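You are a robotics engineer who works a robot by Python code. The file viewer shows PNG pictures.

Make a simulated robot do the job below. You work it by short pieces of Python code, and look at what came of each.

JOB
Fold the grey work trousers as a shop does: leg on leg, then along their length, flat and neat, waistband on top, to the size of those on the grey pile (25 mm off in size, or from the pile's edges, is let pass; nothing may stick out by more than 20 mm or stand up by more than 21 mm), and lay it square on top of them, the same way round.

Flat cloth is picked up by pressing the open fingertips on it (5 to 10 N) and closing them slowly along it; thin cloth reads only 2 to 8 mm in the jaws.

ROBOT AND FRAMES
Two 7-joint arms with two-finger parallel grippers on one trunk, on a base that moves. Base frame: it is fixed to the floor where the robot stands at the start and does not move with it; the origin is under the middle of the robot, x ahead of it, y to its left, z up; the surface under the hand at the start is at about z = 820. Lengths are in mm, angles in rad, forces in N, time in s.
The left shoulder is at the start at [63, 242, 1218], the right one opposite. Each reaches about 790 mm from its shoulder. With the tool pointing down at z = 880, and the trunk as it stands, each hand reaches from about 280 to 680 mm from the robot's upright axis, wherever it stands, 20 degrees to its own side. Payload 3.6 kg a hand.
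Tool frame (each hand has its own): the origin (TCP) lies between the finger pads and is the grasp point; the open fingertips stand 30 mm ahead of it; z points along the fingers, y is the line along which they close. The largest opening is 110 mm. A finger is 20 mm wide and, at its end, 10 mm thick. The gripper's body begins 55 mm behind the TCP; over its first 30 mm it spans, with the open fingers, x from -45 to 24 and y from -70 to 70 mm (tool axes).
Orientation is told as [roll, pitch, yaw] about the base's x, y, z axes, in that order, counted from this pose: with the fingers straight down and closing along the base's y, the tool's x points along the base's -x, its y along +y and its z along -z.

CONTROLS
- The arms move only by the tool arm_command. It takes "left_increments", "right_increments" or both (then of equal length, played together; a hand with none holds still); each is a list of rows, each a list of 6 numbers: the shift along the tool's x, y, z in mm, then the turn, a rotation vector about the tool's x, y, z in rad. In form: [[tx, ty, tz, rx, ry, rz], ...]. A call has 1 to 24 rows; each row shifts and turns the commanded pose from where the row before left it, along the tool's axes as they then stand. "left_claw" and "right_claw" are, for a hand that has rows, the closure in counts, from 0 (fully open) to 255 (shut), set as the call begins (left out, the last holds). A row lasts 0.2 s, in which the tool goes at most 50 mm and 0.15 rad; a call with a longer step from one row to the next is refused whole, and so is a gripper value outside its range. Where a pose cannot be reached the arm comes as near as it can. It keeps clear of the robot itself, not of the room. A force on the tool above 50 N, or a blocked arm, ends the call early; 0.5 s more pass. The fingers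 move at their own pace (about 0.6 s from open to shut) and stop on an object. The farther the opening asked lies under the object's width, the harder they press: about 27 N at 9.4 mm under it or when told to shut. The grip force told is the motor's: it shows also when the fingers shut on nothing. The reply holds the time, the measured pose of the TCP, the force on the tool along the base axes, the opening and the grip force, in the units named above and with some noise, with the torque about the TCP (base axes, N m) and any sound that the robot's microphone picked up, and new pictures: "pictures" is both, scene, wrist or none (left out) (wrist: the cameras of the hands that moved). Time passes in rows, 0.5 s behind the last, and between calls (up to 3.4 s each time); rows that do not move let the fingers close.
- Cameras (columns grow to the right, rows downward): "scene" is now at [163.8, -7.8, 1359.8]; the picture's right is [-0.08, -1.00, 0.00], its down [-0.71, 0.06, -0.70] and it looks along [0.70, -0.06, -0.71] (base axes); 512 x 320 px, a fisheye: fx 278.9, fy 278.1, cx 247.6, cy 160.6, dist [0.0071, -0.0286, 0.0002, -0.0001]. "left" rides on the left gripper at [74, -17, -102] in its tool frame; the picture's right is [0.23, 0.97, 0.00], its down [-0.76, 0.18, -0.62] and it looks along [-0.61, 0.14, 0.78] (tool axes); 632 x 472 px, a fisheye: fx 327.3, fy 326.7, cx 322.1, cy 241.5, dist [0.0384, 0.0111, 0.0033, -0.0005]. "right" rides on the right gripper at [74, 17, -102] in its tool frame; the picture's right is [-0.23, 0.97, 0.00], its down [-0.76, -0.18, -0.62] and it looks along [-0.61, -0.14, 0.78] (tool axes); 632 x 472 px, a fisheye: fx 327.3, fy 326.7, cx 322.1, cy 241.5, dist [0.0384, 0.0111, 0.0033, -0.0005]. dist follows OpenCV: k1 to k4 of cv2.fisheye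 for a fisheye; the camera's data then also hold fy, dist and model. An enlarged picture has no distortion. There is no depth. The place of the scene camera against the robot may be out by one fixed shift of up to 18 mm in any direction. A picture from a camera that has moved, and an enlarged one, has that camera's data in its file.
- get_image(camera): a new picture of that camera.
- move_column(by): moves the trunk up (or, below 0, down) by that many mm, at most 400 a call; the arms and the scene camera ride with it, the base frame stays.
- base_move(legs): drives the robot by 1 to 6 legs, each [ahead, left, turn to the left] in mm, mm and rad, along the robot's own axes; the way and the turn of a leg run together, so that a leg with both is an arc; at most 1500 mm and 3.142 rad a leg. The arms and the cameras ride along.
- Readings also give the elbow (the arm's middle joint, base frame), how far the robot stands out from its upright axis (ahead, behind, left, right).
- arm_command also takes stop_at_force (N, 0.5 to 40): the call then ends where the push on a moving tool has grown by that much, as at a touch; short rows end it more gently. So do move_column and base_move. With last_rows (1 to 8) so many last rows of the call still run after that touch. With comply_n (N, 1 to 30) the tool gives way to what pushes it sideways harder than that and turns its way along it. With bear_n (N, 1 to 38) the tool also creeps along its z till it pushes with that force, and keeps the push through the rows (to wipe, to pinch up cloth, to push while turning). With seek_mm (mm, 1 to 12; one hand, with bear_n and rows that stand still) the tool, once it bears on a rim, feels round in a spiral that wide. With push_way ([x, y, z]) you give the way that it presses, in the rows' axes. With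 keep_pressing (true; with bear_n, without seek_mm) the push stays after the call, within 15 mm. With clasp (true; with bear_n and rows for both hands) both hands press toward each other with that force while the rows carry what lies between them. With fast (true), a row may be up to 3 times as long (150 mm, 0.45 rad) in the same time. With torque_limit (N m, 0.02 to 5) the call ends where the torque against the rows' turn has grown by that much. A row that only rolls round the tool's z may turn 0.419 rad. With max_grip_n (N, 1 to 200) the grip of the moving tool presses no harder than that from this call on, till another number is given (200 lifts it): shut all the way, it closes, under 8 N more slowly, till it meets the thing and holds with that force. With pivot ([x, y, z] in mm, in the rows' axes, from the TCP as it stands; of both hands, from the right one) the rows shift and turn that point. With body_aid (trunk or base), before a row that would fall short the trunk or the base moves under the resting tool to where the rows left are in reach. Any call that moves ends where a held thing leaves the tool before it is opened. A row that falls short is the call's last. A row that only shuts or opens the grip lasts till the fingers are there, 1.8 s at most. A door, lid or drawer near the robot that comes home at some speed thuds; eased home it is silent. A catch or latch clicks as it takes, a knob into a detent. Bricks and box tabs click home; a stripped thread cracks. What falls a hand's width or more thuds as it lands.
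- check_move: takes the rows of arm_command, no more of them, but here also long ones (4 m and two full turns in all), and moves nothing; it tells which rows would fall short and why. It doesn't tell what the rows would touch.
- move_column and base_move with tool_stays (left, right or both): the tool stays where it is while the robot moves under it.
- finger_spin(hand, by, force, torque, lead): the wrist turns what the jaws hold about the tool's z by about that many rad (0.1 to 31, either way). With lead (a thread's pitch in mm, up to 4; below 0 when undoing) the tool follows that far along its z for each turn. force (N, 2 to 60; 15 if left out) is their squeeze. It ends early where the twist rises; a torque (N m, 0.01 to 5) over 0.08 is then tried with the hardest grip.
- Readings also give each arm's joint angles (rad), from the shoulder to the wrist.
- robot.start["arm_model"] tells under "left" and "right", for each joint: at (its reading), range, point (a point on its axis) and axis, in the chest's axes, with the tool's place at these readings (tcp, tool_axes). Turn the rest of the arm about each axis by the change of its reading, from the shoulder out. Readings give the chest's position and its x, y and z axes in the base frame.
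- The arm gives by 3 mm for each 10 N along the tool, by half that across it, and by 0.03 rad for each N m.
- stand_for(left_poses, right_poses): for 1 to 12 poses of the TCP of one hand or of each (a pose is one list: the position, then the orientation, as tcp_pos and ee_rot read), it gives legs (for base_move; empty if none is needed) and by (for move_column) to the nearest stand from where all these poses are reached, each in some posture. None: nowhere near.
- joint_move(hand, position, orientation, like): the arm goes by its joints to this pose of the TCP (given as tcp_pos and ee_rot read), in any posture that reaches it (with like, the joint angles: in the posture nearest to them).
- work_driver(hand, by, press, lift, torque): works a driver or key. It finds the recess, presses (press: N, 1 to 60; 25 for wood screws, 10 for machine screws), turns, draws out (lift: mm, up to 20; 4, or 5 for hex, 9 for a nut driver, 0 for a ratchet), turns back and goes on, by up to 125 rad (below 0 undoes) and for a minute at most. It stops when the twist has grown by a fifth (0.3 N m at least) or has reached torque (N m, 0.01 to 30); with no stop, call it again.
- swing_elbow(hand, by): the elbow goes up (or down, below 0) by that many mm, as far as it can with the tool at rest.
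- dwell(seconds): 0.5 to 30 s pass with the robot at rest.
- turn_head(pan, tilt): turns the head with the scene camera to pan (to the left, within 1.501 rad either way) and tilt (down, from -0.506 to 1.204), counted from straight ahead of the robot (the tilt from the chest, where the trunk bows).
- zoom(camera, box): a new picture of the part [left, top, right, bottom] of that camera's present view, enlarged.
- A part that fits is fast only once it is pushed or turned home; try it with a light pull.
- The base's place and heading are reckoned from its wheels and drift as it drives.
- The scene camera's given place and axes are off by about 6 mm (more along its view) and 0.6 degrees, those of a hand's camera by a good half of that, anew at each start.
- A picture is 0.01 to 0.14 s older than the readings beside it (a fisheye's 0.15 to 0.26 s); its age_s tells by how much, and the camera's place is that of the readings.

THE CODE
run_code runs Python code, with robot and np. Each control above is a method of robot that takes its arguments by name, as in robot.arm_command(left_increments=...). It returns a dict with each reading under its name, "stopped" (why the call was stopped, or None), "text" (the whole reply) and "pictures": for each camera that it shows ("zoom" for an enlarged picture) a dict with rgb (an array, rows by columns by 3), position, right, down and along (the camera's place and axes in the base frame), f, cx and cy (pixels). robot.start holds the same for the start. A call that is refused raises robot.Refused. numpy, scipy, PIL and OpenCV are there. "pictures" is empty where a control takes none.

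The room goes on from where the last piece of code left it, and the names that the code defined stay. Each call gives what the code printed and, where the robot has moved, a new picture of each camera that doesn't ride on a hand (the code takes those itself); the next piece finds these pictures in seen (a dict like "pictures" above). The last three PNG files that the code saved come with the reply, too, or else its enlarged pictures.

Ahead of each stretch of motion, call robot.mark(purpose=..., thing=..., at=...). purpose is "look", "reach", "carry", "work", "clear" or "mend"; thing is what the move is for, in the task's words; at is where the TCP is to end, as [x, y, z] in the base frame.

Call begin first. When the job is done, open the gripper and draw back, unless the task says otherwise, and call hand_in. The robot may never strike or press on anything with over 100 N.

Request:
begin()

```text
The code runs in /workdir/runs/start0.
time_s: 0.0
left_tcp_pos: [350.1, -4.6, 1148.7]
left_ee_rot: [0.002, 0.001, 0.007]
left_force: [0.0, 0.0, 0.0]
left_torque: [0.0, 0.0, 0.0]
left_width: 109.9
left_gripper_force: 0.1
left_joint angles: [2.217, 0.223, -1.696, 1.897, 2.58, -1.7, 2.126]
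left_elbow: [333.0, 283.0, 1371.1]
right_tcp_pos: [406.0, -398.7, 1072.1]
right_ee_rot: [0.007, 0.002, -0.002]
right_force: [0.0, 0.0, 0.0]
right_torque: [0.0, 0.0, 0.0]
right_width: 109.9
right_gripper_force: 0.0
right_joint angles: [1.401, -0.412, 1.093, 1.972, 0.557, 2.679, 0.541]
right_elbow: [351.1, -141.1, 1146.0]
trunk travel left (down, up): [-333.0, 430.0]
robot x, y, heading: [-2.4, 1.7, -0.001]
stands out: [460.0, 270.0, 340.0, 470.0]
chest position: [43.6, -0.0, 1219.8]
chest axes: [[0.9928, 0.0, -0.1198], [0.0, 1.0, 0.0001], [0.1198, -0.0001, 0.9928]]
head pan, tilt: [-0.079, 0.789]
at 0 s; pictures: scene
```

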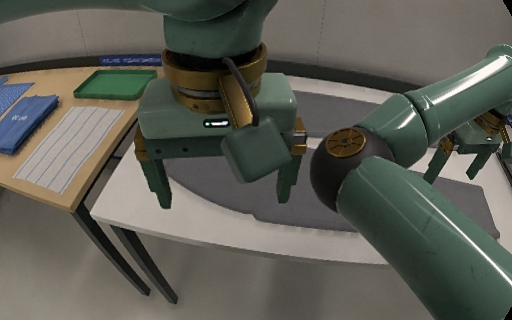

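```python
from PIL import Image
import cv2, json
print(robot.start.keys())
print(robot.start['arm_model'])
def save(p,name,scale=1):
    im=Image.fromarray(p['rgb'])
    if scale!=1: im=im.resize((int(im.width*scale),int(im.height*scale)),Image.BICUBIC)
    im.save(name)
P={}
for c in ['left','right','scene']:
    r=robot.get_image(camera=c)
    P[c]=r['pictures'][c]
    print({k:v for k,v in P[c].items() if k!='rgb'})
    save(P[c],c+'.png',2 if c=='scene' else 1.5)
```

```text
dict_keys(['stopped', 'text', 'time_s', 'left_tcp_pos', 'left_ee_rot', 'left_force', 'left_torque', 'left_width', 'left_gripper_force', 'left_joint angles', 'left_elbow', 'right_tcp_pos', 'right_ee_rot', 'right_force', 'right_torque', 'right_width', 'right_gripper_force', 'right_joint angles', 'right_elbow', 'trunk travel left (down, up)', 'robot x, y, heading', 'stands out', 'chest position', 'chest axes', 'head pan, tilt', 'pictures', 'arm_model'])
{'left': {'at': [2.21657, 0.22305, -1.69698, 1.89752, 2.57942, -1.69943, 2.12529], 'range': [[-1.15192, 2.96706], [-0.40143, 2.56563], [-2.56563, 2.56563], [0.03491, 2.51327], [-2.86234, 2.86234], [-2.86234, 2.86234], [-3.00197, 3.00197]], 'point': [[19.3, 173.8, 0.2], [19.3, 241.8, 0.2], [92.2, 262.5, 55.2], [269.6, 282.6, 184.3], [292.3, 188.7, 186.3], [289.9, -4.7, 155.2], [296.4, -4.6, 100.6]], 'axis': [[0.0, -1.0, 0.0001], [-0.6022, 0.0001, 0.7984], [-0.7786, -0.2213, -0.5872], [0.5752, 0.1227, -0.8088], [0.0121, 0.9873, 0.1584], [-0.7929, 0.4505, 0.4104], [-0.1179, -0.0019, 0.993]], 'slides': [False, False, False, False, False, False, False], 'tcp': [312.3, -4.3, -33.4], 'tool_axes': [[-0.993, -0.0061, -0.118], [-0.0063, 1.0, 0.0011], [0.1179, 0.0019, -0.993]]}, 'right': {'at': [1.40167, -0.4112, 1.09258, 1.97187, 0.55763, 2.67995, 0.54158], 'range':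 [[-1.15192, 2.96706], [-0.40143, 2.56563], [-2.56563, 2.56563], [0.03491, 2.51327], [-2.86234, 2.86234], [-2.86234, 2.86234], [-3.00197, 3.00197]], 'point': [[19.3, -173.6, 0.2], [19.3, -241.6, 0.2], [103.9, -204.2, -14.2], [313.7, -140.7, -36.3], [346.6, -222.6, 3.1], [354.5, -399.9, 85.9], [361.0, -399.5, 31.3]], 'axis': [[0.0, -1.0, 0.0001], [-0.1677, -0.0001, -0.9858], [0.9037, 0.3997, -0.1538], [0.0324, -0.4219, -0.9061], [0.0403, -0.9053, 0.423], [0.5016, -0.7398, -0.4486], [0.1191, 0.0066, -0.9929]], 'slides': [False, False, False, False, False, False, False], 'tcp': [377.1, -398.6, -102.7], 'tool_axes': [[-0.9929, 0.0024, -0.1191], [0.0015, 1.0, 0.0069], [0.1191, 0.0066, -0.9929]]}}
{'position': array([ 276.9,  -23. , 1250.5]), 'right': array([-0.2315,  0.9728,  0.002 ]), 'down': array([0.7618, 0.18  , 0.6224]), 'along': array([ 0.6051,  0.1456, -0.7827]), 'f': 327.3, 'cx': 322.1, 'cy': 241.5, 'fy': 326.7, 'dist': array([ 0.0384,  0.0111,  0.0033, -0.0005]), 'model': 'fisheye', 'age_s': 0.184}
{'position': array([ 332.2, -381. , 1174.3]), 'right': array([0.2313, 0.9729, 0.0063]), 'down': array([ 0.7611, -0.185 ,  0.6217]), 'along': array([ 0.6059, -0.1389, -0.7833]), 'f': 327.3, 'cx': 322.1, 'cy': 241.5, 'fy': 326.7, 'dist': array([ 0.0384,  0.0111,  0.0033, -0.0005]), 'model': 'fisheye', 'age_s': 0.218}
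{'position': array([ 163.8,   -7.8, 1359.8]), 'right': array([-0.0781, -0.9969,  0.    ]), 'down': array([-0.7073,  0.0554, -0.7048]), 'along': array([ 0.7026, -0.055 , -0.7095]), 'f': 278.9, 'cx': 247.6, 'cy': 160.6, 'fy': 278.1, 'dist': array([ 0.0071, -0.0286,  0.0002, -0.0001]), 'model': 'fisheye', 'age_s': 0.219}
at 0 s; pictures: left.png, right.png, scene.png
```

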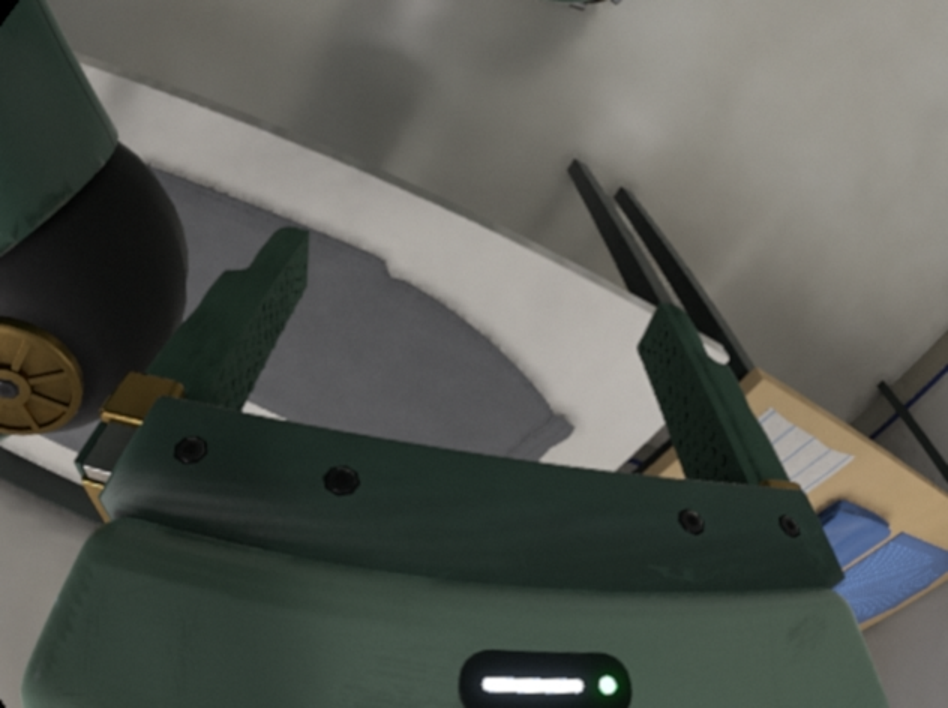

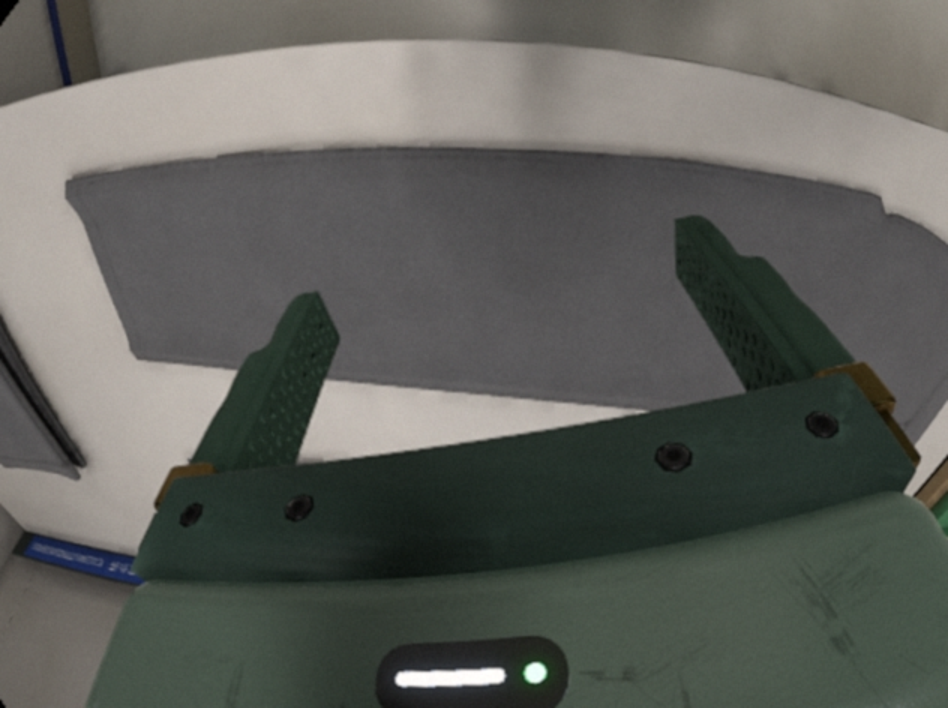

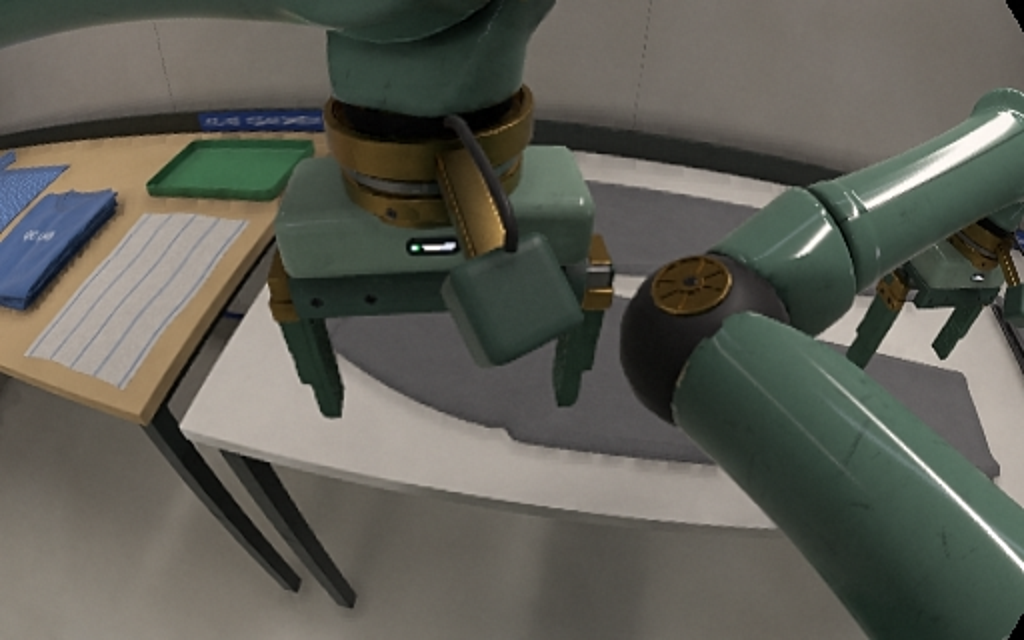

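```python
from scipy.spatial.transform import Rotation as Rot
def proj(p,X):
    X=np.asarray(X,float); d=X-p['position']
    x=d@p['right']; y=d@p['down']; z=d@p['along']
    if p.get('model')=='fisheye':
        r=np.hypot(x,y); th=np.arctan2(r,z); k=p['dist']
        td=th*(1+k[0]*th**2+k[1]*th**4+k[2]*th**6+k[3]*th**8)
        s=td/np.maximum(r,1e-9)
        u=p['cx']+p['f']*x*s; v=p['cy']+p.get('fy',p['f'])*y*s
        bad=th>1.45
    else:
        u=p['cx']+p['f']*x/z; v=p['cy']+p.get('fy',p['f'])*y/z; bad=z<=0
    u=np.where(bad,-1e4,u); v=np.where(bad,-1e4,v)
    return np.stack([u,v],-1)
def ray(p,u,v):
    a=(u-p['cx'])/p['f']; b=(v-p['cy'])/p.get('fy',p['f'])
    if p.get('model')=='fisheye':
        td=np.hypot(a,b); th=td; k=p['dist']
        for _ in range(20):
            f=th*(1+k[0]*th**2+k[1]*th**4+k[2]*th**6+k[3]*th**8)-td
            df=1+3*k[0]*th**2+5*k[1]*th**4+7*k[2]*th**6+9*k[3]*th**8
            th-=f/df
        s=np.sin(th)/max(td,1e-9); d=a*s*p['right']+b*s*p['down']+np.cos(th)*p['along']
    else:
        d=a*p['right']+b*p['down']+p['along']
    return d/np.linalg.norm(d)
def hit(p,u,v,z=820):
    d=ray(p,u,v); return p['position']+d*(z-p['position'][2])/d[2]
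def ortho(p,xr=(200,1100),yr=(-1100,400),z=820,s=1.0,name=None,grid=100,gain=1.0,marks=None):
    # image up = +x, image right = -y
    H=int((xr[1]-xr[0])*s); W=int((yr[1]-yr[0])*s)
    xs=xr[1]-(np.arange(H)+.5)/s; ys=yr[1]-(np.arange(W)+.5)/s
    X=np.stack([np.repeat(xs[:,None],W,1),np.repeat(ys[None,:],H,0),np.full((H,W),z)],-1)
    uv=proj(p,X).astype(np.float32)
    im=cv2.remap(p['rgb'],uv[...,0],uv[...,1],cv2.INTER_CUBIC)
    if gain!=1: im=np.clip(im.astype(float)*gain,0,255).astype(np.uint8)
    raw=im.copy()
    if grid:
        ov=im.copy()
        for x in range(int(np.ceil(xr[0]/grid))*grid,int(xr[1])+1,grid):
            r=int((xr[1]-x)*s); cv2.line(ov,(0,r),(W,r),(255,255,0),1)
        for y in range(int(np.ceil(yr[0]/grid))*grid,int(yr[1])+1,grid):
            c=int((yr[1]-y)*s); cv2.line(ov,(c,0),(c,H),(255,255,0),1)
        im=cv2.addWeighted(ov,0.3,im,0.7,0)
        for x in range(int(np.ceil(xr[0]/grid))*grid,int(xr[1])+1,grid):
            r=int((xr[1]-x)*s); cv2.putText(im,str(x),(2,r-2),cv2.FONT_HERSHEY_SIMPLEX,0.4,(255,0,0),1)
        for y in range(int(np.ceil(yr[0]/grid))*grid,int(yr[1])+1,grid):
            c=int((yr[1]-y)*s); cv2.putText(im,str(y),(c+2,12),cv2.FONT_HERSHEY_SIMPLEX,0.4,(255,0,0),1)
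    if marks is not None:
        for m in marks:
            cv2.circle(im,(int((yr[1]-m[1])*s),int((xr[1]-m[0])*s)),3,(255,0,255),1)
    if name: Image.fromarray(im).save(name)
    return raw
for c in P: ortho(P[c],name='o_'+c+'.png',s=0.8)
```

```text
at 0 s; pictures: o_left.png, o_right.png, o_scene.png
```

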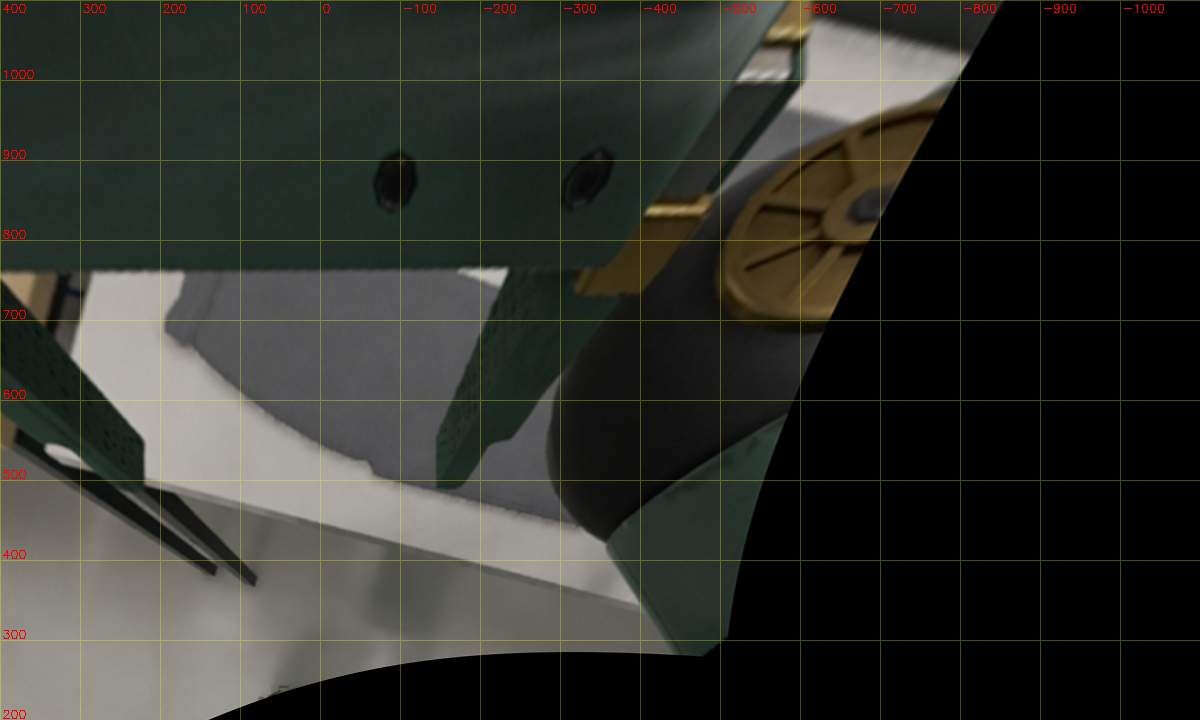

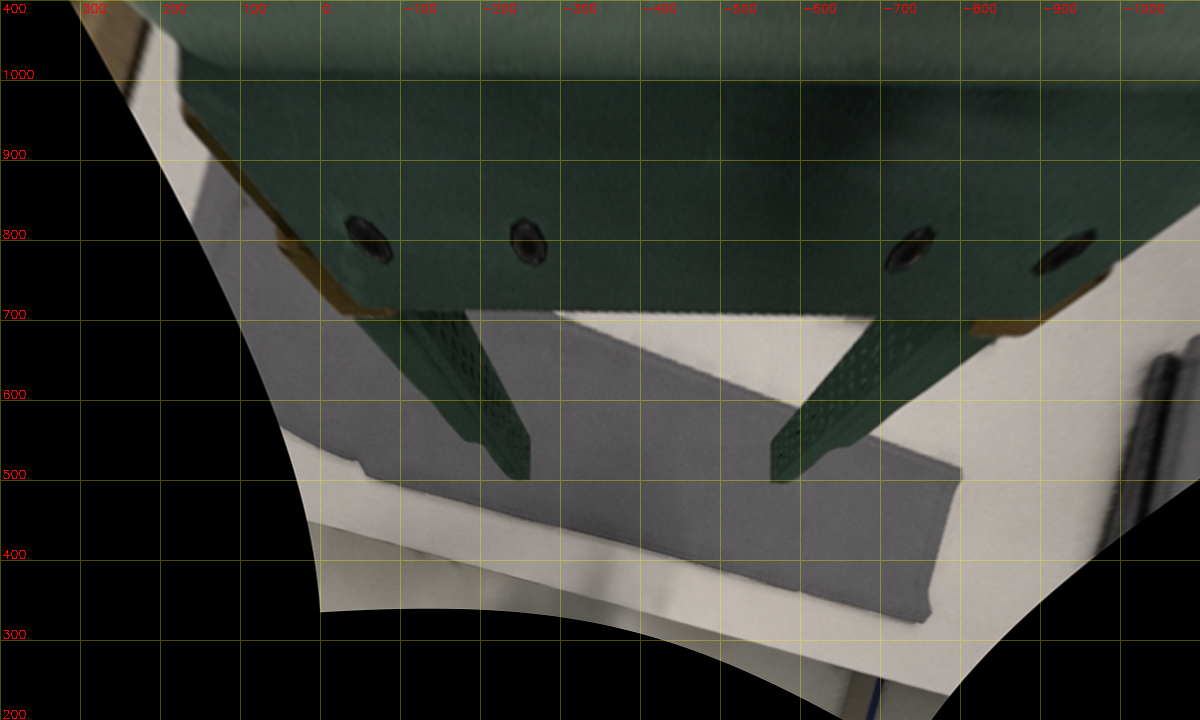

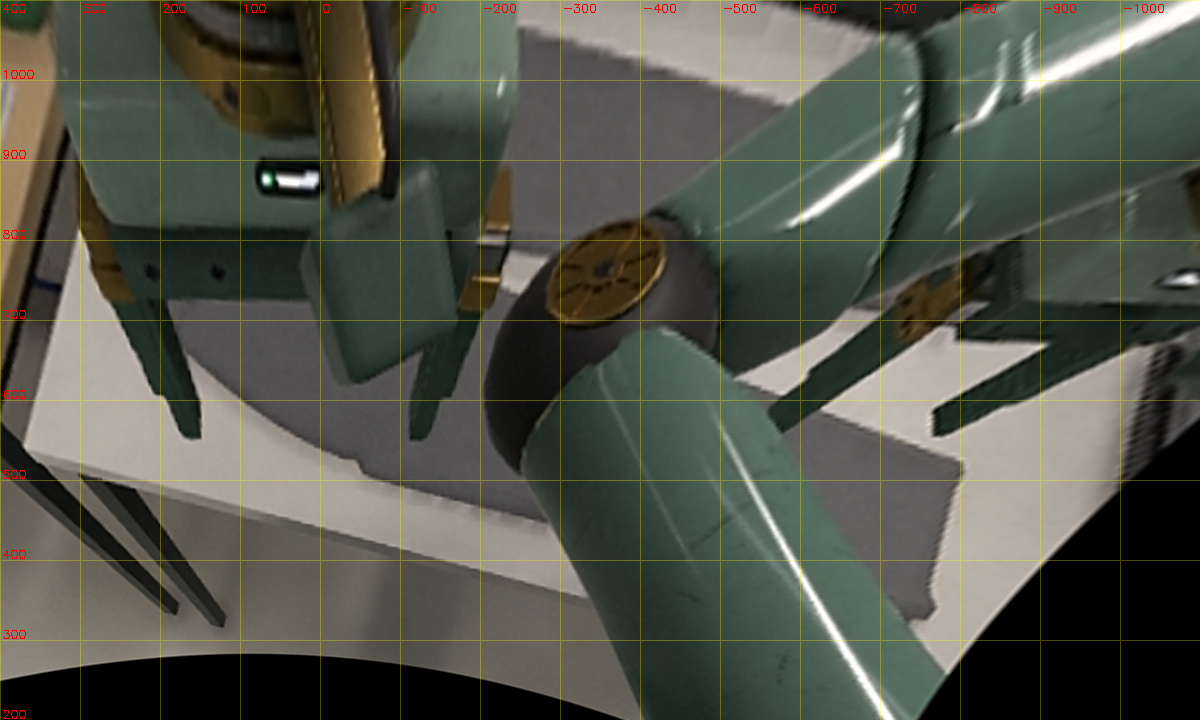

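```python
from scipy.optimize import least_squares
AM=robot.start['arm_model']
R0=np.diag([-1.,1.,-1.])
def rpy2R(rpy): return Rot.from_euler('xyz',rpy).as_matrix()@R0
def R2rpy(R): return Rot.from_matrix(R@R0.T).as_euler('xyz')
def fk(hand,q,chest=None,allpts=False):
    m=AM[hand]; T=np.eye(4); pts=[]
    for i in range(7):
        a=np.array(m['axis'][i]); a=a/np.linalg.norm(a); p=np.array(m['point'][i])
        pts.append(T[:3,:3]@p+T[:3,3])
        Ri=Rot.from_rotvec(a*(q[i]-m['at'][i])).as_matrix()
        Ti=np.eye(4); Ti[:3,:3]=Ri; Ti[:3,3]=p-Ri@p
        T=T@Ti
    pos=T[:3,:3]@np.array(m['tcp'])+T[:3,3]
    R=T[:3,:3]@np.array(m['tool_axes']).T
    pts=np.array(pts)
    if chest is not None:
        cp,cR=chest; pos=cR@pos+cp; R=cR@R; pts=pts@cR.T+cp
    return (pos,R,pts) if allpts else (pos,R)
def chest_of(r): return np.array(r['chest position']),np.array(r['chest axes']).T
S=robot.start
for h in ['left','right']:
    pos,R,pts=fk(h,S[h+'_joint angles'],chest_of(S),True)
    print(pos,R2rpy(R),S[h+'_tcp_pos'],S[h+'_ee_rot']); print(pts.round(0))
    pos,R,pts=fk(h,np.zeros(7),None,True); print('zero',pos.round(),R.round(2),pts.round())
def ik(hand,pos,R,chest,q0,w=0.5):
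    rg=np.array(AM[hand]['range'])
    def f(q):
        p,Rr=fk(hand,q,chest)
        return np.r_[p-pos,200*Rot.from_matrix(Rr@R.T).as_rotvec(),w*(q-q0)]
    s=least_squares(f,np.clip(q0,rg[:,0]+.03,rg[:,1]-.03),bounds=(rg[:,0]+.02,rg[:,1]-.02))
    return s.x,np.linalg.norm(s.fun[:6])
rng=np.random.default_rng(0)
for h,sg in [('left',1),('right',-1)]:
    out=[]
    for k in range(25):
        rg=np.array(AM[h]['range']); q0=rng.uniform(rg[:,0],rg[:,1])
        q,e=ik(h,np.array([350,sg*430,1030.]),rpy2R([0,0,0]),chest_of(S),q0,0.1)
        if e<1: out.append((q.round(2),fk(h,q,chest_of(S),True)[2][3].round()))
    for o in sorted(out,key=lambda o:o[0][2]): print(h,o)
```

```text
[ 349.64961262   -4.46527314 1149.68140641] [0.00136825 0.00146224 0.00655019] [350.1, -4.6, 1148.7] [0.002, 0.001, 0.007]
[[  63.  174. 1218.]
 [  63.  242. 1218.]
 [ 142.  262. 1264.]
 [ 333.  283. 1371.]
 [ 356.  189. 1370.]
 [ 350.   -5. 1340.]
 [ 350.   -5. 1285.]]
zero [  20.  242. -790.] [[-1. -0.  0.]
 [-0.  1. -0.]
 [-0. -0. -1.]] [[  19.  174.    0.]
 [  19.  242.    0.]
 [  19.  242.  -93.]
 [  49.  242. -312.]
 [  20.  242. -404.]
 [  20.  242. -600.]
 [  20.  242. -655.]]
[ 405.39443705 -398.37606457 1072.24751709] [ 0.00683924  0.0027672  -0.0010221 ] [406.0, -398.7, 1072.1] [0.007, 0.002, -0.002]
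[[  63. -174. 1218.]
 [  63. -242. 1218.]
 [ 145. -204. 1193.]
 [ 351. -140. 1146.]
 [ 388. -222. 1181.]
 [ 406. -400. 1262.]
 [ 406. -399. 1207.]]
zero [  20. -242. -790.] [[-1. -0.  0.]
 [-0.  1. -0.]
 [-0. -0. -1.]] [[  19. -174.    0.]
 [  19. -242.    0.]
 [  19. -242.  -93.]
 [  49. -242. -312.]
 [  20. -242. -404.]
 [  20. -242. -600.]
 [  20. -242. -655.]]
left (array([-0.03,  2.1 , -0.2 ,  2.13,  2.21, -1.19,  0.78]), array([ 114.,  514., 1365.]))
left (array([ 0.05,  1.47,  0.15,  2.13, -2.32,  2.07,  2.98]), array([  90.,  553., 1189.]))
left (array([ 0.22,  1.2 ,  0.15,  2.13, -2.84,  2.61,  2.57]), array([ 103.,  534., 1111.]))
left (array([ 0.05,  1.47,  0.15,  2.13, -2.32,  2.07,  2.98]), array([  90.,  553., 1189.]))
left (array([ 0.25,  1.12,  0.17,  2.13,  2.6 , -2.84,  1.76]), array([ 108.,  525., 1092.]))
left (array([-0.08,  1.52,  0.24,  2.13,  2.21, -2.  ,  1.2 ]), array([  89.,  554., 1204.]))
left (array([-0.29,  1.54,  0.43,  2.13,  2.2 , -1.96,  1.18]), array([  89.,  554., 1211.]))
left (array([ 1.22, -0.31,  1.1 ,  2.13,  0.54,  2.84,  0.22]), array([ 341.,  170., 1092.]))
left (array([ 1.22, -0.31,  1.1 ,  2.13,  0.54,  2.84,  0.22]), array([ 341.,  170., 1092.]))
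left (array([-1.09,  1.56,  1.22,  2.13,  2.2 , -1.93,  1.17]), array([  89.,  554., 1217.]))
left (array([ 2.26, -0.27,  2.12,  2.13, -1.58, -1.16, -1.29]), array([ 330.,  183., 1370.]))
left (array([2.62, 0.06, 2.48, 2.13, 0.52, 0.65, 1.79]), array([ 268.,  277., 1452.]))
left (array([ 2.65,  0.1 ,  2.51,  2.13, -2.42, -0.61, -0.93]), array([ 259.,  291., 1457.]))
left (array([2.68, 0.15, 2.55, 2.13, 0.3 , 0.57, 2.02]), array([ 250.,  305., 1461.]))
right (array([ 2.36,  1.59, -2.22,  2.13,  2.2 , -1.93,  1.17]), array([  88., -554., 1215.]))
right (array([ 1.58,  1.58, -1.45,  2.13,  2.2 , -1.92,  1.16]), array([  88., -554., 1218.]))
right (array([ 1.28,  1.58, -1.15,  2.13,  2.19, -1.91,  1.16]), array([  88., -554., 1219.]))
right (array([-0.08,  2.24, -0.24,  2.13,  2.27, -1.02,  0.65]), array([ 129., -490., 1397.]))
right (array([ 0.04,  1.47,  0.15,  2.13, -2.32,  2.07,  2.98]), array([  90., -553., 1190.]))
right (array([ 0.22,  1.2 ,  0.15,  2.13, -2.84,  2.61,  2.57]), array([ 103., -534., 1111.]))
right (array([ 1.22, -0.31,  1.1 ,  2.13,  0.54,  2.84,  0.22]), array([ 341., -171., 1092.]))
right (array([ 1.41, -0.38,  1.28,  2.13,  0.82,  2.37,  0.57]), array([ 353., -151., 1141.]))
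right (array([ 1.41, -0.38,  1.28,  2.13,  0.82,  2.37,  0.57]), array([ 353., -151., 1141.]))
right (array([ 1.99, -0.38,  1.86,  2.13,  0.97,  1.52,  1.02]), array([ 352., -151., 1299.]))
at 0 s; pictures: none, as the robot has not moved
```

```python
def elbow_family(h,pos,R,chest,q0,n=12):
    res=[]
    rg=np.array(AM[h]['range'])
    for k in range(n):
        q,e=ik(h,pos,R,chest,q0+rng.normal(0,0.5,7)*(k>0),0.1)
        if e<1.5: res.append((q.round(2),fk(h,q,chest,True)[2][3].round()))
    return res
qL=np.array(S['left_joint angles'])
for h,sg in [('left',1),('right',-1)]:
    for o in elbow_family(h,np.array([330,sg*430,1050.]),rpy2R([0,0,0]),chest_of(S),np.array([1.2,1.0,-1.0,2.1,2.3,-1.9,1.3])): print(h,o)
def rows_to(R_from,p_from,R_to,p_to,n):
    # straight line + slerp, as tool-frame increments
    rv=Rot.from_matrix(R_from.T@R_to).as_rotvec()/n
    rows=[];R=R_from.copy(); d=(np.array(p_to)-np.array(p_from))/n
    for i in range(n):
        rows.append([*map(float,R.T@d),*map(float,rv)]); R=R@Rot.from_rotvec(rv).as_matrix()
    return rows
rw=rows_to(rpy2R(S['left_ee_rot']),S['left_tcp_pos'],rpy2R([0,0,0]),[330,430,1050],12)
print(robot.check_move(left_increments=rw)['text'])
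```

```text
left (array([ 1.21,  1.65, -1.03,  2.19,  2.27, -1.94,  1.18]), array([  69.,  555., 1231.]))
left (array([ 0.86,  1.68, -0.72,  2.19,  2.26, -1.88,  1.14]), array([  68.,  554., 1244.]))
left (array([ 0.98,  1.67, -0.82,  2.19,  2.26, -1.91,  1.16]), array([  69.,  554., 1239.]))
left (array([ 0.96,  1.67, -0.81,  2.19,  2.26, -1.9 ,  1.16]), array([  69.,  554., 1240.]))
left (array([ 0.75,  1.7 , -0.62,  2.19,  2.25, -1.85,  1.13]), array([  68.,  553., 1250.]))
left (array([ 1.49,  1.64, -1.3 ,  2.19,  2.28, -1.98,  1.2 ]), array([  69.,  555., 1224.]))
left (array([ 1.21,  1.65, -1.03,  2.19,  2.27, -1.94,  1.18]), array([  69.,  555., 1231.]))
left (array([ 0.14,  1.19,  0.31,  2.19,  2.69, -2.83,  1.79]), array([  93.,  535., 1110.]))
left (array([ 0.15,  1.19,  0.31,  2.19,  2.7 , -2.84,  1.81]), array([  94.,  534., 1109.]))
left (array([ 0.92,  1.68, -0.76,  2.19,  2.26, -1.89,  1.15]), array([  69.,  554., 1241.]))
left (array([ 0.48,  1.78, -0.4 ,  2.19,  2.23, -1.71,  1.05]), array([  69.,  549., 1278.]))
left (array([ 0.58,  1.74, -0.48,  2.19,  2.24, -1.78,  1.09]), array([  68.,  552., 1264.]))
right (array([ 1.21,  1.65, -1.03,  2.19,  2.27, -1.94,  1.18]), array([  69., -555., 1231.]))
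right (array([ 1.55,  1.64, -1.36,  2.19,  2.28, -1.99,  1.2 ]), array([  69., -555., 1223.]))
right (array([ 1.04,  1.66, -0.87,  2.19,  2.26, -1.92,  1.16]), array([  69., -554., 1237.]))
right (array([ 1.28,  1.65, -1.1 ,  2.19,  2.27, -1.95,  1.18]), array([  69., -555., 1229.]))
right (array([ 0.05,  1.28,  0.34,  2.19,  2.5 , -2.55,  1.56]), array([  85., -543., 1136.]))
right (array([ 0.68,  1.71, -0.56,  2.19,  2.25, -1.82,  1.11]), array([  68., -553., 1256.]))
right (array([ 1.37,  1.65, -1.19,  2.19,  2.27, -1.97,  1.19]), array([  69., -555., 1227.]))
right (array([ 1.99,  1.64, -1.78,  2.19,  2.29, -2.04,  1.23]), array([  70., -555., 1214.]))
right (array([ 1.47,  1.64, -1.28,  2.19,  2.28, -1.98,  1.2 ]), array([  69., -555., 1225.]))
right (array([ 1.05,  1.66, -0.88,  2.19,  2.26, -1.92,  1.16]), array([  69., -554., 1236.]))
right (array([ 1.34,  1.65, -1.16,  2.19,  2.27, -1.96,  1.19]), array([  69., -555., 1228.]))
right (array([ 1.54,  1.64, -1.35,  2.19,  2.28, -1.99,  1.2 ]), array([  69., -555., 1223.]))
every row is in reach
at 0 s; pictures: scene
```

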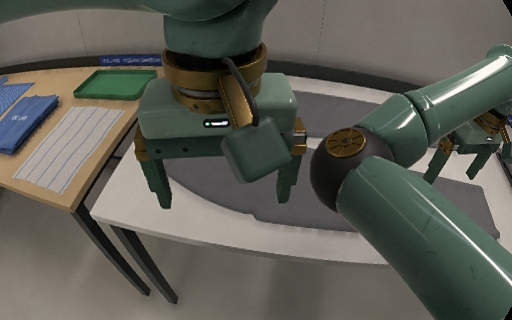

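```python
robot.mark(purpose="look",thing="grey work trousers and the grey pile",at=[330,430,1050])
r=robot.arm_command(left_increments=rw)
print(r['text'])
robot.mark(purpose="look",thing="grey work trousers and the grey pile",at=[330,-430,1080])
try:
    r=robot.joint_move(hand='right',position=[330,-430,1080],orientation=[0,0,0],like=[1.0,1.6,-0.85,2.19,2.26,-1.9,1.16])
    print(r['text'])
except robot.Refused as e: print('refused',e)
```

```text
time_s: 3.0
left_tcp_pos: [330.3, 430.1, 1049.9]
left_ee_rot: [-0.001, 0.007, 0.005]
left_force: [0.0, 0.0, 0.0]
left_torque: [-0.01, 0.0, 0.0]
left_width: 109.9
left_gripper_force: 0.0
left_joint angles: [2.042, 1.642, -1.827, 2.185, 2.299, -2.049, 1.241]
left_elbow: [70.9, 555.1, 1213.0]
right_tcp_pos: [405.8, -398.6, 1072.0]
right_ee_rot: [0.007, 0.002, -0.002]
right_force: [0.0, 0.0, 0.0]
right_torque: [-0.01, 0.0, 0.0]
right_width: 109.9
right_gripper_force: 0.0
right_joint angles: [1.401, -0.412, 1.093, 1.972, 0.557, 2.679, 0.541]
right_elbow: [351.1, -141.1, 1146.0]
left joints allow a turn about the tool's z of: [4.189, -1.745]
trunk travel left (down, up): [-333.0, 430.0]
robot x, y, heading: [-2.4, 1.7, -0.001]
stands out: [460.0, 270.0, 620.0, 470.0]
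chest position: [43.6, -0.0, 1219.9]
chest axes: [[0.9928, 0.0, -0.1197], [0.0, 1.0, 0.0001], [0.1197, -0.0001, 0.9928]]
head pan, tilt: [-0.079, 0.789]
refused it found no way there; nothing moved
at 3 s; pictures: scene
```

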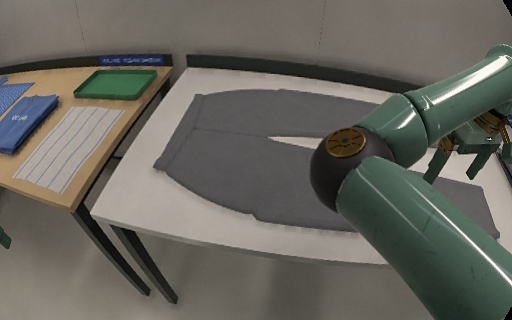

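```python
ch=chest_of(r) if 'chest position' in r else chest_of(S)
qR=np.array(S['right_joint angles'])
def pathcheck(h,qa,qb,chest):
    ps=np.array([fk(h,qa+(qb-qa)*t,chest)[0] for t in np.linspace(0,1,21)])
    a,b=ps[0],ps[-1]; d=b-a; t=np.clip((ps-a)@d/(d@d),0,1)
    dev=np.linalg.norm(ps-(a+t[:,None]*d),axis=1).max()
    return dev,min(a[2],b[2])-ps[:,2].min()
res=[]
rg=np.array(AM['right']['range'])
for pos in [[330,-430,1050],[330,-500,1000],[250,-550,1050],[400,-500,1050],[300,-300,1000],[400,-300,1050],[200,-600,1000]]:
  for k in range(14):
    q0=rng.uniform(rg[:,0],rg[:,1]); q0[1]=rng.uniform(0.6,1.6)
    q,e=ik('right',np.array(pos,float),rpy2R([0,0,0]),ch,q0,0.1)
    if e<1.5:
        el=fk('right',q,ch,True)[2][3]
        if el[1]<-400: res.append((np.round(pathcheck('right',qR,q,ch)),pos,q.round(2),el.round()))
for x in sorted(res,key=lambda x:x[0][0])[:25]: print(x)
```

```text
(array([241.,   0.]), [200, -600, 1000], array([-1.13,  0.99,  1.34,  1.95, -2.41,  2.06,  2.26]), array([ -76., -517., 1165.]))
(array([271.,  17.]), [250, -550, 1050], array([-0.75,  1.1 ,  1.22,  2.05,  2.46, -2.56,  1.07]), array([ -19., -533., 1136.]))
(array([289.,   7.]), [330, -430, 1050], array([-0.78,  1.49,  1.01,  2.19, -2.26,  2.09,  2.98]), array([  71., -555., 1205.]))
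(array([296.,   0.]), [330, -500, 1000], array([-0.56,  1.34,  0.73,  2.  , -2.42,  2.07,  2.71]), array([  46., -550., 1162.]))
(array([328.,   0.]), [400, -500, 1050], array([-0.46,  1.7 ,  0.56,  1.77, -2.05,  1.84,  2.83]), array([ 115., -549., 1252.]))
(array([328.,   0.]), [400, -300, 1050], array([ 1.03,  1.  , -0.68,  2.13, -2.84,  2.68,  2.95]), array([ 221., -495., 1123.]))
(array([369.,  48.]), [200, -600, 1000], array([-0.3 ,  2.53, -1.11,  1.95, -2.72, -0.56, -1.3 ]), array([ 172., -443., 1431.]))
(array([370.,  41.]), [200, -600, 1000], array([-0.25,  2.51, -1.1 ,  1.95, -2.84, -0.55, -1.2 ]), array([ 160., -448., 1433.]))
(array([373.,   0.]), [200, -600, 1000], array([ 2.89,  0.64,  2.04,  1.95, -2.84, -0.55, -1.2 ]), array([ 160., -448., 1433.]))
(array([382.,  20.]), [200, -600, 1000], array([ 0.07,  2.38, -1.1 ,  1.95, -0.71,  0.62,  2.24]), array([  86., -475., 1425.]))
(array([391.,  10.]), [250, -550, 1050], array([ 0.16,  2.47, -0.89,  2.05, -0.93,  0.8 ,  2.53]), array([  73., -454., 1448.]))
(array([393.,  13.]), [250, -550, 1050], array([ 0.03,  2.55, -0.9 ,  2.05, -0.69,  0.71,  2.38]), array([ 102., -436., 1461.]))
(array([401.,   0.]), [250, -550, 1050], array([ 1.32,  2.02, -1.27,  2.05, -1.99,  1.77,  2.64]), array([ -38., -534., 1266.]))
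(array([402.,   0.]), [400, -500, 1050], array([-0.33,  2.55, -0.39,  1.77, -0.69,  0.87,  2.62]), array([ 197., -426., 1433.]))
(array([406.,   0.]), [330, -430, 1050], array([-0.47,  1.46,  0.73,  2.19,  2.32, -2.15,  1.3 ]), array([  73., -554., 1193.]))
(array([410.,   0.]), [300, -300, 1000], array([-0.34,  2.55, -0.01,  2.49, -1.54,  0.61, -2.24]), array([ 204., -417., 1436.]))
(array([431.,   0.]), [200, -600, 1000], array([ 1.73,  2.13, -1.68,  1.95, -2.19,  1.82,  2.39]), array([ -78., -521., 1209.]))
(array([435.,   0.]), [400, -500, 1050], array([-0.17,  2.02, -0.03,  1.77,  2.36, -1.39,  0.58]), array([ 129., -522., 1340.]))
(array([442.,   0.]), [400, -500, 1050], array([-0.31,  2.5 , -0.36,  1.77,  2.84, -0.9 ,  0.01]), array([ 190., -436., 1428.]))
(array([444.,   0.]), [330, -500, 1000], array([-0.3 ,  2.53, -0.57,  2.  ,  2.78, -0.57, -0.19]), array([ 185., -435., 1432.]))
(array([449.,   0.]), [330, -500, 1000], array([-0.22,  2.42, -0.53,  2.  ,  2.55, -0.66,  0.04]), array([ 161., -459., 1421.]))
(array([456.,   0.]), [400, -300, 1050], array([ 2.16,  1.13, -2.05,  2.13, -1.95,  1.72, -2.73]), array([ 208., -513., 1277.]))
(array([486.,   0.]), [330, -430, 1050], array([ 0.18,  2.06, -0.3 ,  2.19,  2.24, -1.32,  0.83]), array([  82., -521., 1358.]))
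(array([490.,   0.]), [330, -430, 1050], array([-0.07,  2.51, -0.4 ,  2.19,  2.51, -0.77,  0.33]), array([ 136., -434., 1454.]))
(array([495.,   0.]), [250, -550, 1050], array([ 0.56,  2.24, -0.93,  2.05,  2.33, -1.18,  0.23]), array([   4., -500., 1385.]))
at 3 s; pictures: none, as the robot has not moved
```

```python
from scipy.optimize import minimize
def samples(h,qa,qb,chest,n=9):
    return [fk(h,qa+(qb-qa)*t,chest,True) for t in np.linspace(0,1,n)]
def segcost(qa,qb):
    sm=samples('right',qa,qb,ch); ps=np.array([s[0] for s in sm])
    a,b=ps[0],ps[-1]; d=b-a; t=np.clip((ps-a)@d/(d@d+1e-6),0,1)
    dev=np.linalg.norm(ps-(a+t[:,None]*d),axis=1).max()
    sink=min(a[2],b[2])-ps[:,2].min()
    L=np.linalg.norm(np.diff(ps,axis=0),axis=1).sum()
    zmin=min(min(s[0][2],s[2][3][2],s[2][5][2]) for s in sm)
    return dev,sink,L,zmin
best=[]
for tgt in [[330,-430,1050]]:
  for q1 in [-0.5,0.3,1.0]:
    qf,e=ik('right',np.array(tgt,float),rpy2R([0,0,0]),ch,np.array([q1,1.55,0.2-q1,2.19,2.27,-1.94,1.18]),0.1)
    def cost(qm):
        c=0
        for a,b in [(qR,qm),(qm,qf)]:
            dev,sink,L,zmin=segcost(a,b)
            c+=L+5*max(0,dev-110)+10*max(0,sink-15)+10*max(0,1000-zmin)+60*np.linalg.norm(b-a)
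        return c
    s=minimize(cost,(qR+qf)/2,method='Nelder-Mead',options=dict(maxfev=500))
    qm=s.x
    p,R,pts=fk('right',qm,ch,True)
    print(qf.round(2),qm.round(2),s.fun,p.round(),R[:,2].round(2),pts[3].round(),np.round(segcost(qR,qm)),np.round(segcost(qm,qf)))
    best.append((s.fun,qm,qf))
```

```text
[-0.52  1.47  0.77  2.19  2.32 -2.14  1.29] [0.83 0.35 0.56 1.27 1.89 0.29 0.48] 1325.2450271229573 [ 587. -677. 1177.] [ 0.57 -0.76  0.32] [ 269. -362. 1015.] [1.100e+02 1.000e+00 4.440e+02 1.015e+03] [ 106.    0.  504. 1000.]
[ 0.47  1.79 -0.4   2.19  2.23 -1.7   1.05] [ 0.93 -0.35  0.04  1.4   0.78  1.09  1.14] 1321.810062458597 [ 624. -268. 1270.] [ 0.43 -0.78  0.45] [ 295. -136. 1036.] [ 109.    0.  420. 1036.] [  67.    0.  536. 1000.]
[ 0.99  1.67 -0.83  2.19  2.26 -1.91  1.16] [1.6  0.   0.18 0.6  0.49 1.35 0.81] 1661.9465983896976 [ 654. -427. 1440.] [ 0.06 -0.81  0.58] [ 376. -248. 1217.] [  86.    0.  491. 1072.] [ 107.    0.  768. 1050.]
at 3 s; pictures: none, as the robot has not moved
```

```python
_,qm,qf=best[0]
robot.mark(purpose="look",thing="grey work trousers and the grey pile",at=[330,-430,1050])
done=False
try:
    r=robot.joint_move(hand='right',position=[330,-430,1050],orientation=[0,0,0],like=[float(x) for x in qf]); done=True
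    print(r['text'])
except robot.Refused as e: print('refused',e)
if not done:
    p,R=fk('right',qm,ch)
    r=robot.joint_move(hand='right',position=p.tolist(),orientation=R2rpy(R).tolist(),like=qm.tolist())
    print(r['stopped'],r['right_joint angles'],r['right_tcp_pos'])
    r=robot.joint_move(hand='right',position=[330,-430,1050],orientation=[0,0,0],like=[float(x) for x in qf])
    print(r['text'])
```

```text
refused it found no way there; nothing moved
Traceback (most recent call last):
  File "code8", line 11, in <module>
    r=robot.joint_move(hand='right',position=p.tolist(),orientation=R2rpy(R).tolist(),like=qm.tolist())
Refused: it found no way there; nothing moved
at 3 s; pictures: scene
```

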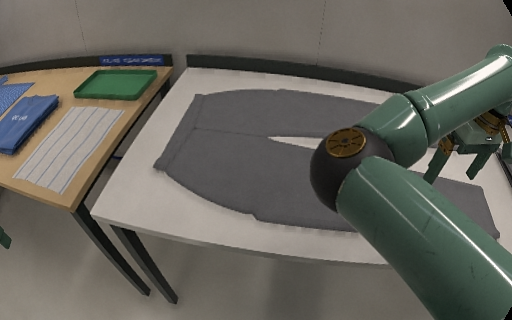

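```python
Rr=rpy2R(S['right_ee_rot']); pr=np.array(S['right_tcp_pos'])
for tgt,rpy in [([330,-430,1050],[0,0,0]),([330,-560,1050],[0,0,0]),([250,-600,1000],[0,0,0]),(p.tolist(),R2rpy(R))]:
    rw=rows_to(Rr,pr,rpy2R(rpy),tgt,16)
    print(tgt,robot.check_move(right_increments=rw)['text'])
print(robot.check_move(right_increments=rw).keys())
```

```text
[330, -430, 1050] every row is in reach
[330, -560, 1050] every row is in reach
[250, -600, 1000] every row is in reach
[587.2640144673217, -677.0137906933819, 1176.8296205617596] every row is in reach
dict_keys(['stopped', 'text', 'every row is in reach', 'pictures'])
at 3 s; pictures: scene
```

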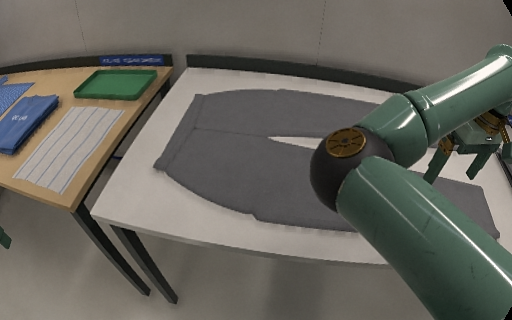

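```python
robot.mark(purpose="look",thing="grey work trousers and the grey pile",at=[587,-677,1177])
r=robot.arm_command(right_increments=rw)
print(r['stopped'],r['right_joint angles'],r['right_tcp_pos'],r['right_elbow'])
robot.mark(purpose="look",thing="grey work trousers and the grey pile",at=[330,-430,1050])
try:
    r=robot.joint_move(hand='right',position=[330,-430,1050],orientation=[0,0,0],like=[float(x) for x in qf])
    print(r['text'])
except robot.Refused as e: print('refused',e)
```

```text
Traceback (most recent call last):
  File "code10", line 3, in <module>
    r=robot.arm_command(right_increments=rw)
Refused: row 1 steps farther than a row can; nothing moved
at 3 s; pictures: scene
```

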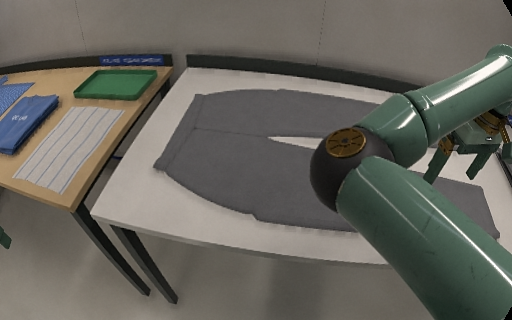

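```python
print(np.linalg.norm(Rot.from_matrix(Rr.T@R).as_rotvec()))
def tiltR(Rf,zdir):
    zdir=np.array(zdir,float); zdir/=np.linalg.norm(zdir)
    ax=np.cross(Rf[:,2],zdir); an=np.arctan2(np.linalg.norm(ax),Rf[:,2]@zdir)
    return Rot.from_rotvec(ax/np.linalg.norm(ax)*an).as_matrix()@Rf
for zd,pos in [([0.57,-0.76,0.1],[540,-660,1100]),([0.6,-0.7,-0.2],[520,-640,1060]),([0.7,-0.6,0.0],[560,-620,1100])]:
    Rm=tiltR(Rr,zd)
    q=qR.copy()
    rv=Rot.from_matrix(Rr.T@Rm).as_rotvec()
    for t in np.linspace(0,1,11)[1:]:
        q,e=ik('right',pr+(np.array(pos)-pr)*t,Rr@Rot.from_rotvec(rv*t).as_matrix(),ch,q,0.5)
    print(np.linalg.norm(rv),q.round(2),e,fk('right',q,ch,True)[2][3].round(),np.round(segcost(q,qf)))
```

```text
2.843196393236194
1.6824676684719295 [0.66 0.2  0.7  1.54 2.48 0.47 2.38] 0.0014997952159492437 [ 236. -321.  969.] [190.   0. 618. 962.]
1.3637870069353817 [0.65 0.13 0.76 1.7  2.64 0.93 1.98] 0.0009197530231733318 [ 236. -303.  964.] [251.   0. 764. 955.]
1.576862302846961 [0.58 0.26 0.6  1.65 2.84 0.69 2.3 ] 0.005611248920603956 [ 217. -338.  962.] [205.   0. 664. 961.]
at 3 s; pictures: none, as the robot has not moved
```

```python
Rm=tiltR(Rr,[0.57,-0.76,0.15])
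rw=rows_to(Rr,pr,Rm,[550,-665,1115],13)
print(robot.check_move(right_increments=rw)['text'])
robot.mark(purpose="look",thing="grey work trousers and the grey pile",at=[550,-665,1115])
r=robot.arm_command(right_increments=rw)
print(r['stopped'],r['right_joint angles'],r['right_tcp_pos'],r['right_elbow'])
robot.mark(purpose="look",thing="grey work trousers and the grey pile",at=[330,-430,1050])
try:
    r=robot.joint_move(hand='right',position=[330,-430,1050],orientation=[0,0,0],like=[float(x) for x in qf])
    print(r['text'])
except robot.Refused as e: print('refused',e)
```

```text
every row is in reach
None [0.702, 0.211, 0.696, 1.485, 2.431, 0.396, 2.447] [549.3, -665.9, 1115.9] [246.9, -326.1, 977.9]
time_s: 10.2
left_tcp_pos: [330.0, 429.9, 1050.1]
left_ee_rot: [0.0, 0.005, 0.005]
left_force: [0.1, -0.1, 0.0]
left_torque: [0.0, 0.02, 0.0]
left_width: 109.9
left_gripper_force: 0.0
left_joint angles: [2.042, 1.641, -1.829, 2.185, 2.295, -2.047, 1.241]
left_elbow: [71.0, 555.0, 1214.0]
right_tcp_pos: [329.2, -430.3, 1050.4]
right_ee_rot: [-0.002, -0.003, 0.0]
right_force: [0.1, 0.3, -0.2]
right_torque: [-0.04, 0.01, 0.01]
right_width: 109.9
right_gripper_force: 0.0
right_joint angles: [-0.433, 1.45, 0.696, 2.194, 2.323, -2.168, 1.309]
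right_elbow: [72.0, -554.2, 1191.1]
trunk travel left (down, up): [-333.0, 430.0]
robot x, y, heading: [-2.4, 1.7, -0.001]
stands out: [390.0, 270.0, 620.0, 620.0]
chest position: [43.0, -0.0, 1220.6]
chest axes: [[0.9929, 0.0, -0.1188], [0.0, 1.0, 0.0001], [0.1188, -0.0001, 0.9929]]
head pan, tilt: [-0.079, 0.789]
at 10 s; pictures: scene
```

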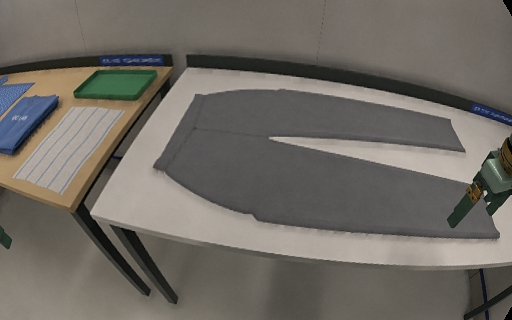

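```python
TH=-0.269
def T2B(v,u,z=820):
    c,s_=np.cos(TH),np.sin(TH); v=np.asarray(v,float);u=np.asarray(u,float)
    return np.stack([c*v-s_*u,s_*v+c*u,np.zeros_like(v+u)+z],-1)
def B2T(p):
    p=np.asarray(p,float); c,s_=np.cos(TH),np.sin(TH)
    return np.stack([c*p[...,0]+s_*p[...,1],-s_*p[...,0]+c*p[...,1],p[...,2]],-1)
def tmap(p,vr=(380,1250),ur=(-1300,550),z=820,s=0.7,name=None,grid=100,gain=1.0,marks=None,off=0):
    H=int((vr[1]-vr[0])*s); W=int((ur[1]-ur[0])*s)
    vs=vr[1]-(np.arange(H)+.5)/s; us=ur[1]-(np.arange(W)+.5)/s
    X=T2B(np.repeat(vs[:,None],W,1),np.repeat(us[None,:],H,0),z)
    uv=proj(p,X).astype(np.float32)
    im=cv2.remap(p['rgb'],uv[...,0],uv[...,1],cv2.INTER_CUBIC)
    if gain!=1 or off: im=np.clip((im.astype(float)-off)*gain,0,255).astype(np.uint8)
    raw=im.copy()
    if grid:
        ov=im.copy()
        V=range(int(np.ceil(vr[0]/grid))*grid,int(vr[1])+1,grid); U=range(int(np.ceil(ur[0]/grid))*grid,int(ur[1])+1,grid)
        for x in V: r_=int((vr[1]-x)*s); cv2.line(ov,(0,r_),(W,r_),(255,255,0),1)
        for y in U: c=int((ur[1]-y)*s); cv2.line(ov,(c,0),(c,H),(255,255,0),1)
        im=cv2.addWeighted(ov,0.25,im,0.75,0)
        for x in V: r_=int((vr[1]-x)*s); cv2.putText(im,str(x),(2,r_-2),cv2.FONT_HERSHEY_SIMPLEX,0.4,(255,0,0),1)
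        for y in U: c=int((ur[1]-y)*s); cv2.putText(im,str(y),(c+2,12),cv2.FONT_HERSHEY_SIMPLEX,0.4,(255,0,0),1)
    if marks is not None:
        for m in marks: cv2.circle(im,(int((ur[1]-m[1])*s),int((vr[1]-m[0])*s)),3,(255,0,255),1)
    if name: Image.fromarray(im).save(name)
    return raw
def cam(c): return robot.get_image(camera=c)['pictures'][c]
ps0=cam('scene'); tmap(ps0,ur=(-850,550),s=1.0,name='m_scene.png')
pr0=cam('right'); save(pr0,'right.png',1.5); tmap(pr0,name='m_right.png')
```

```text
at 10 s; pictures: m_scene.png, right.png, m_right.png
```

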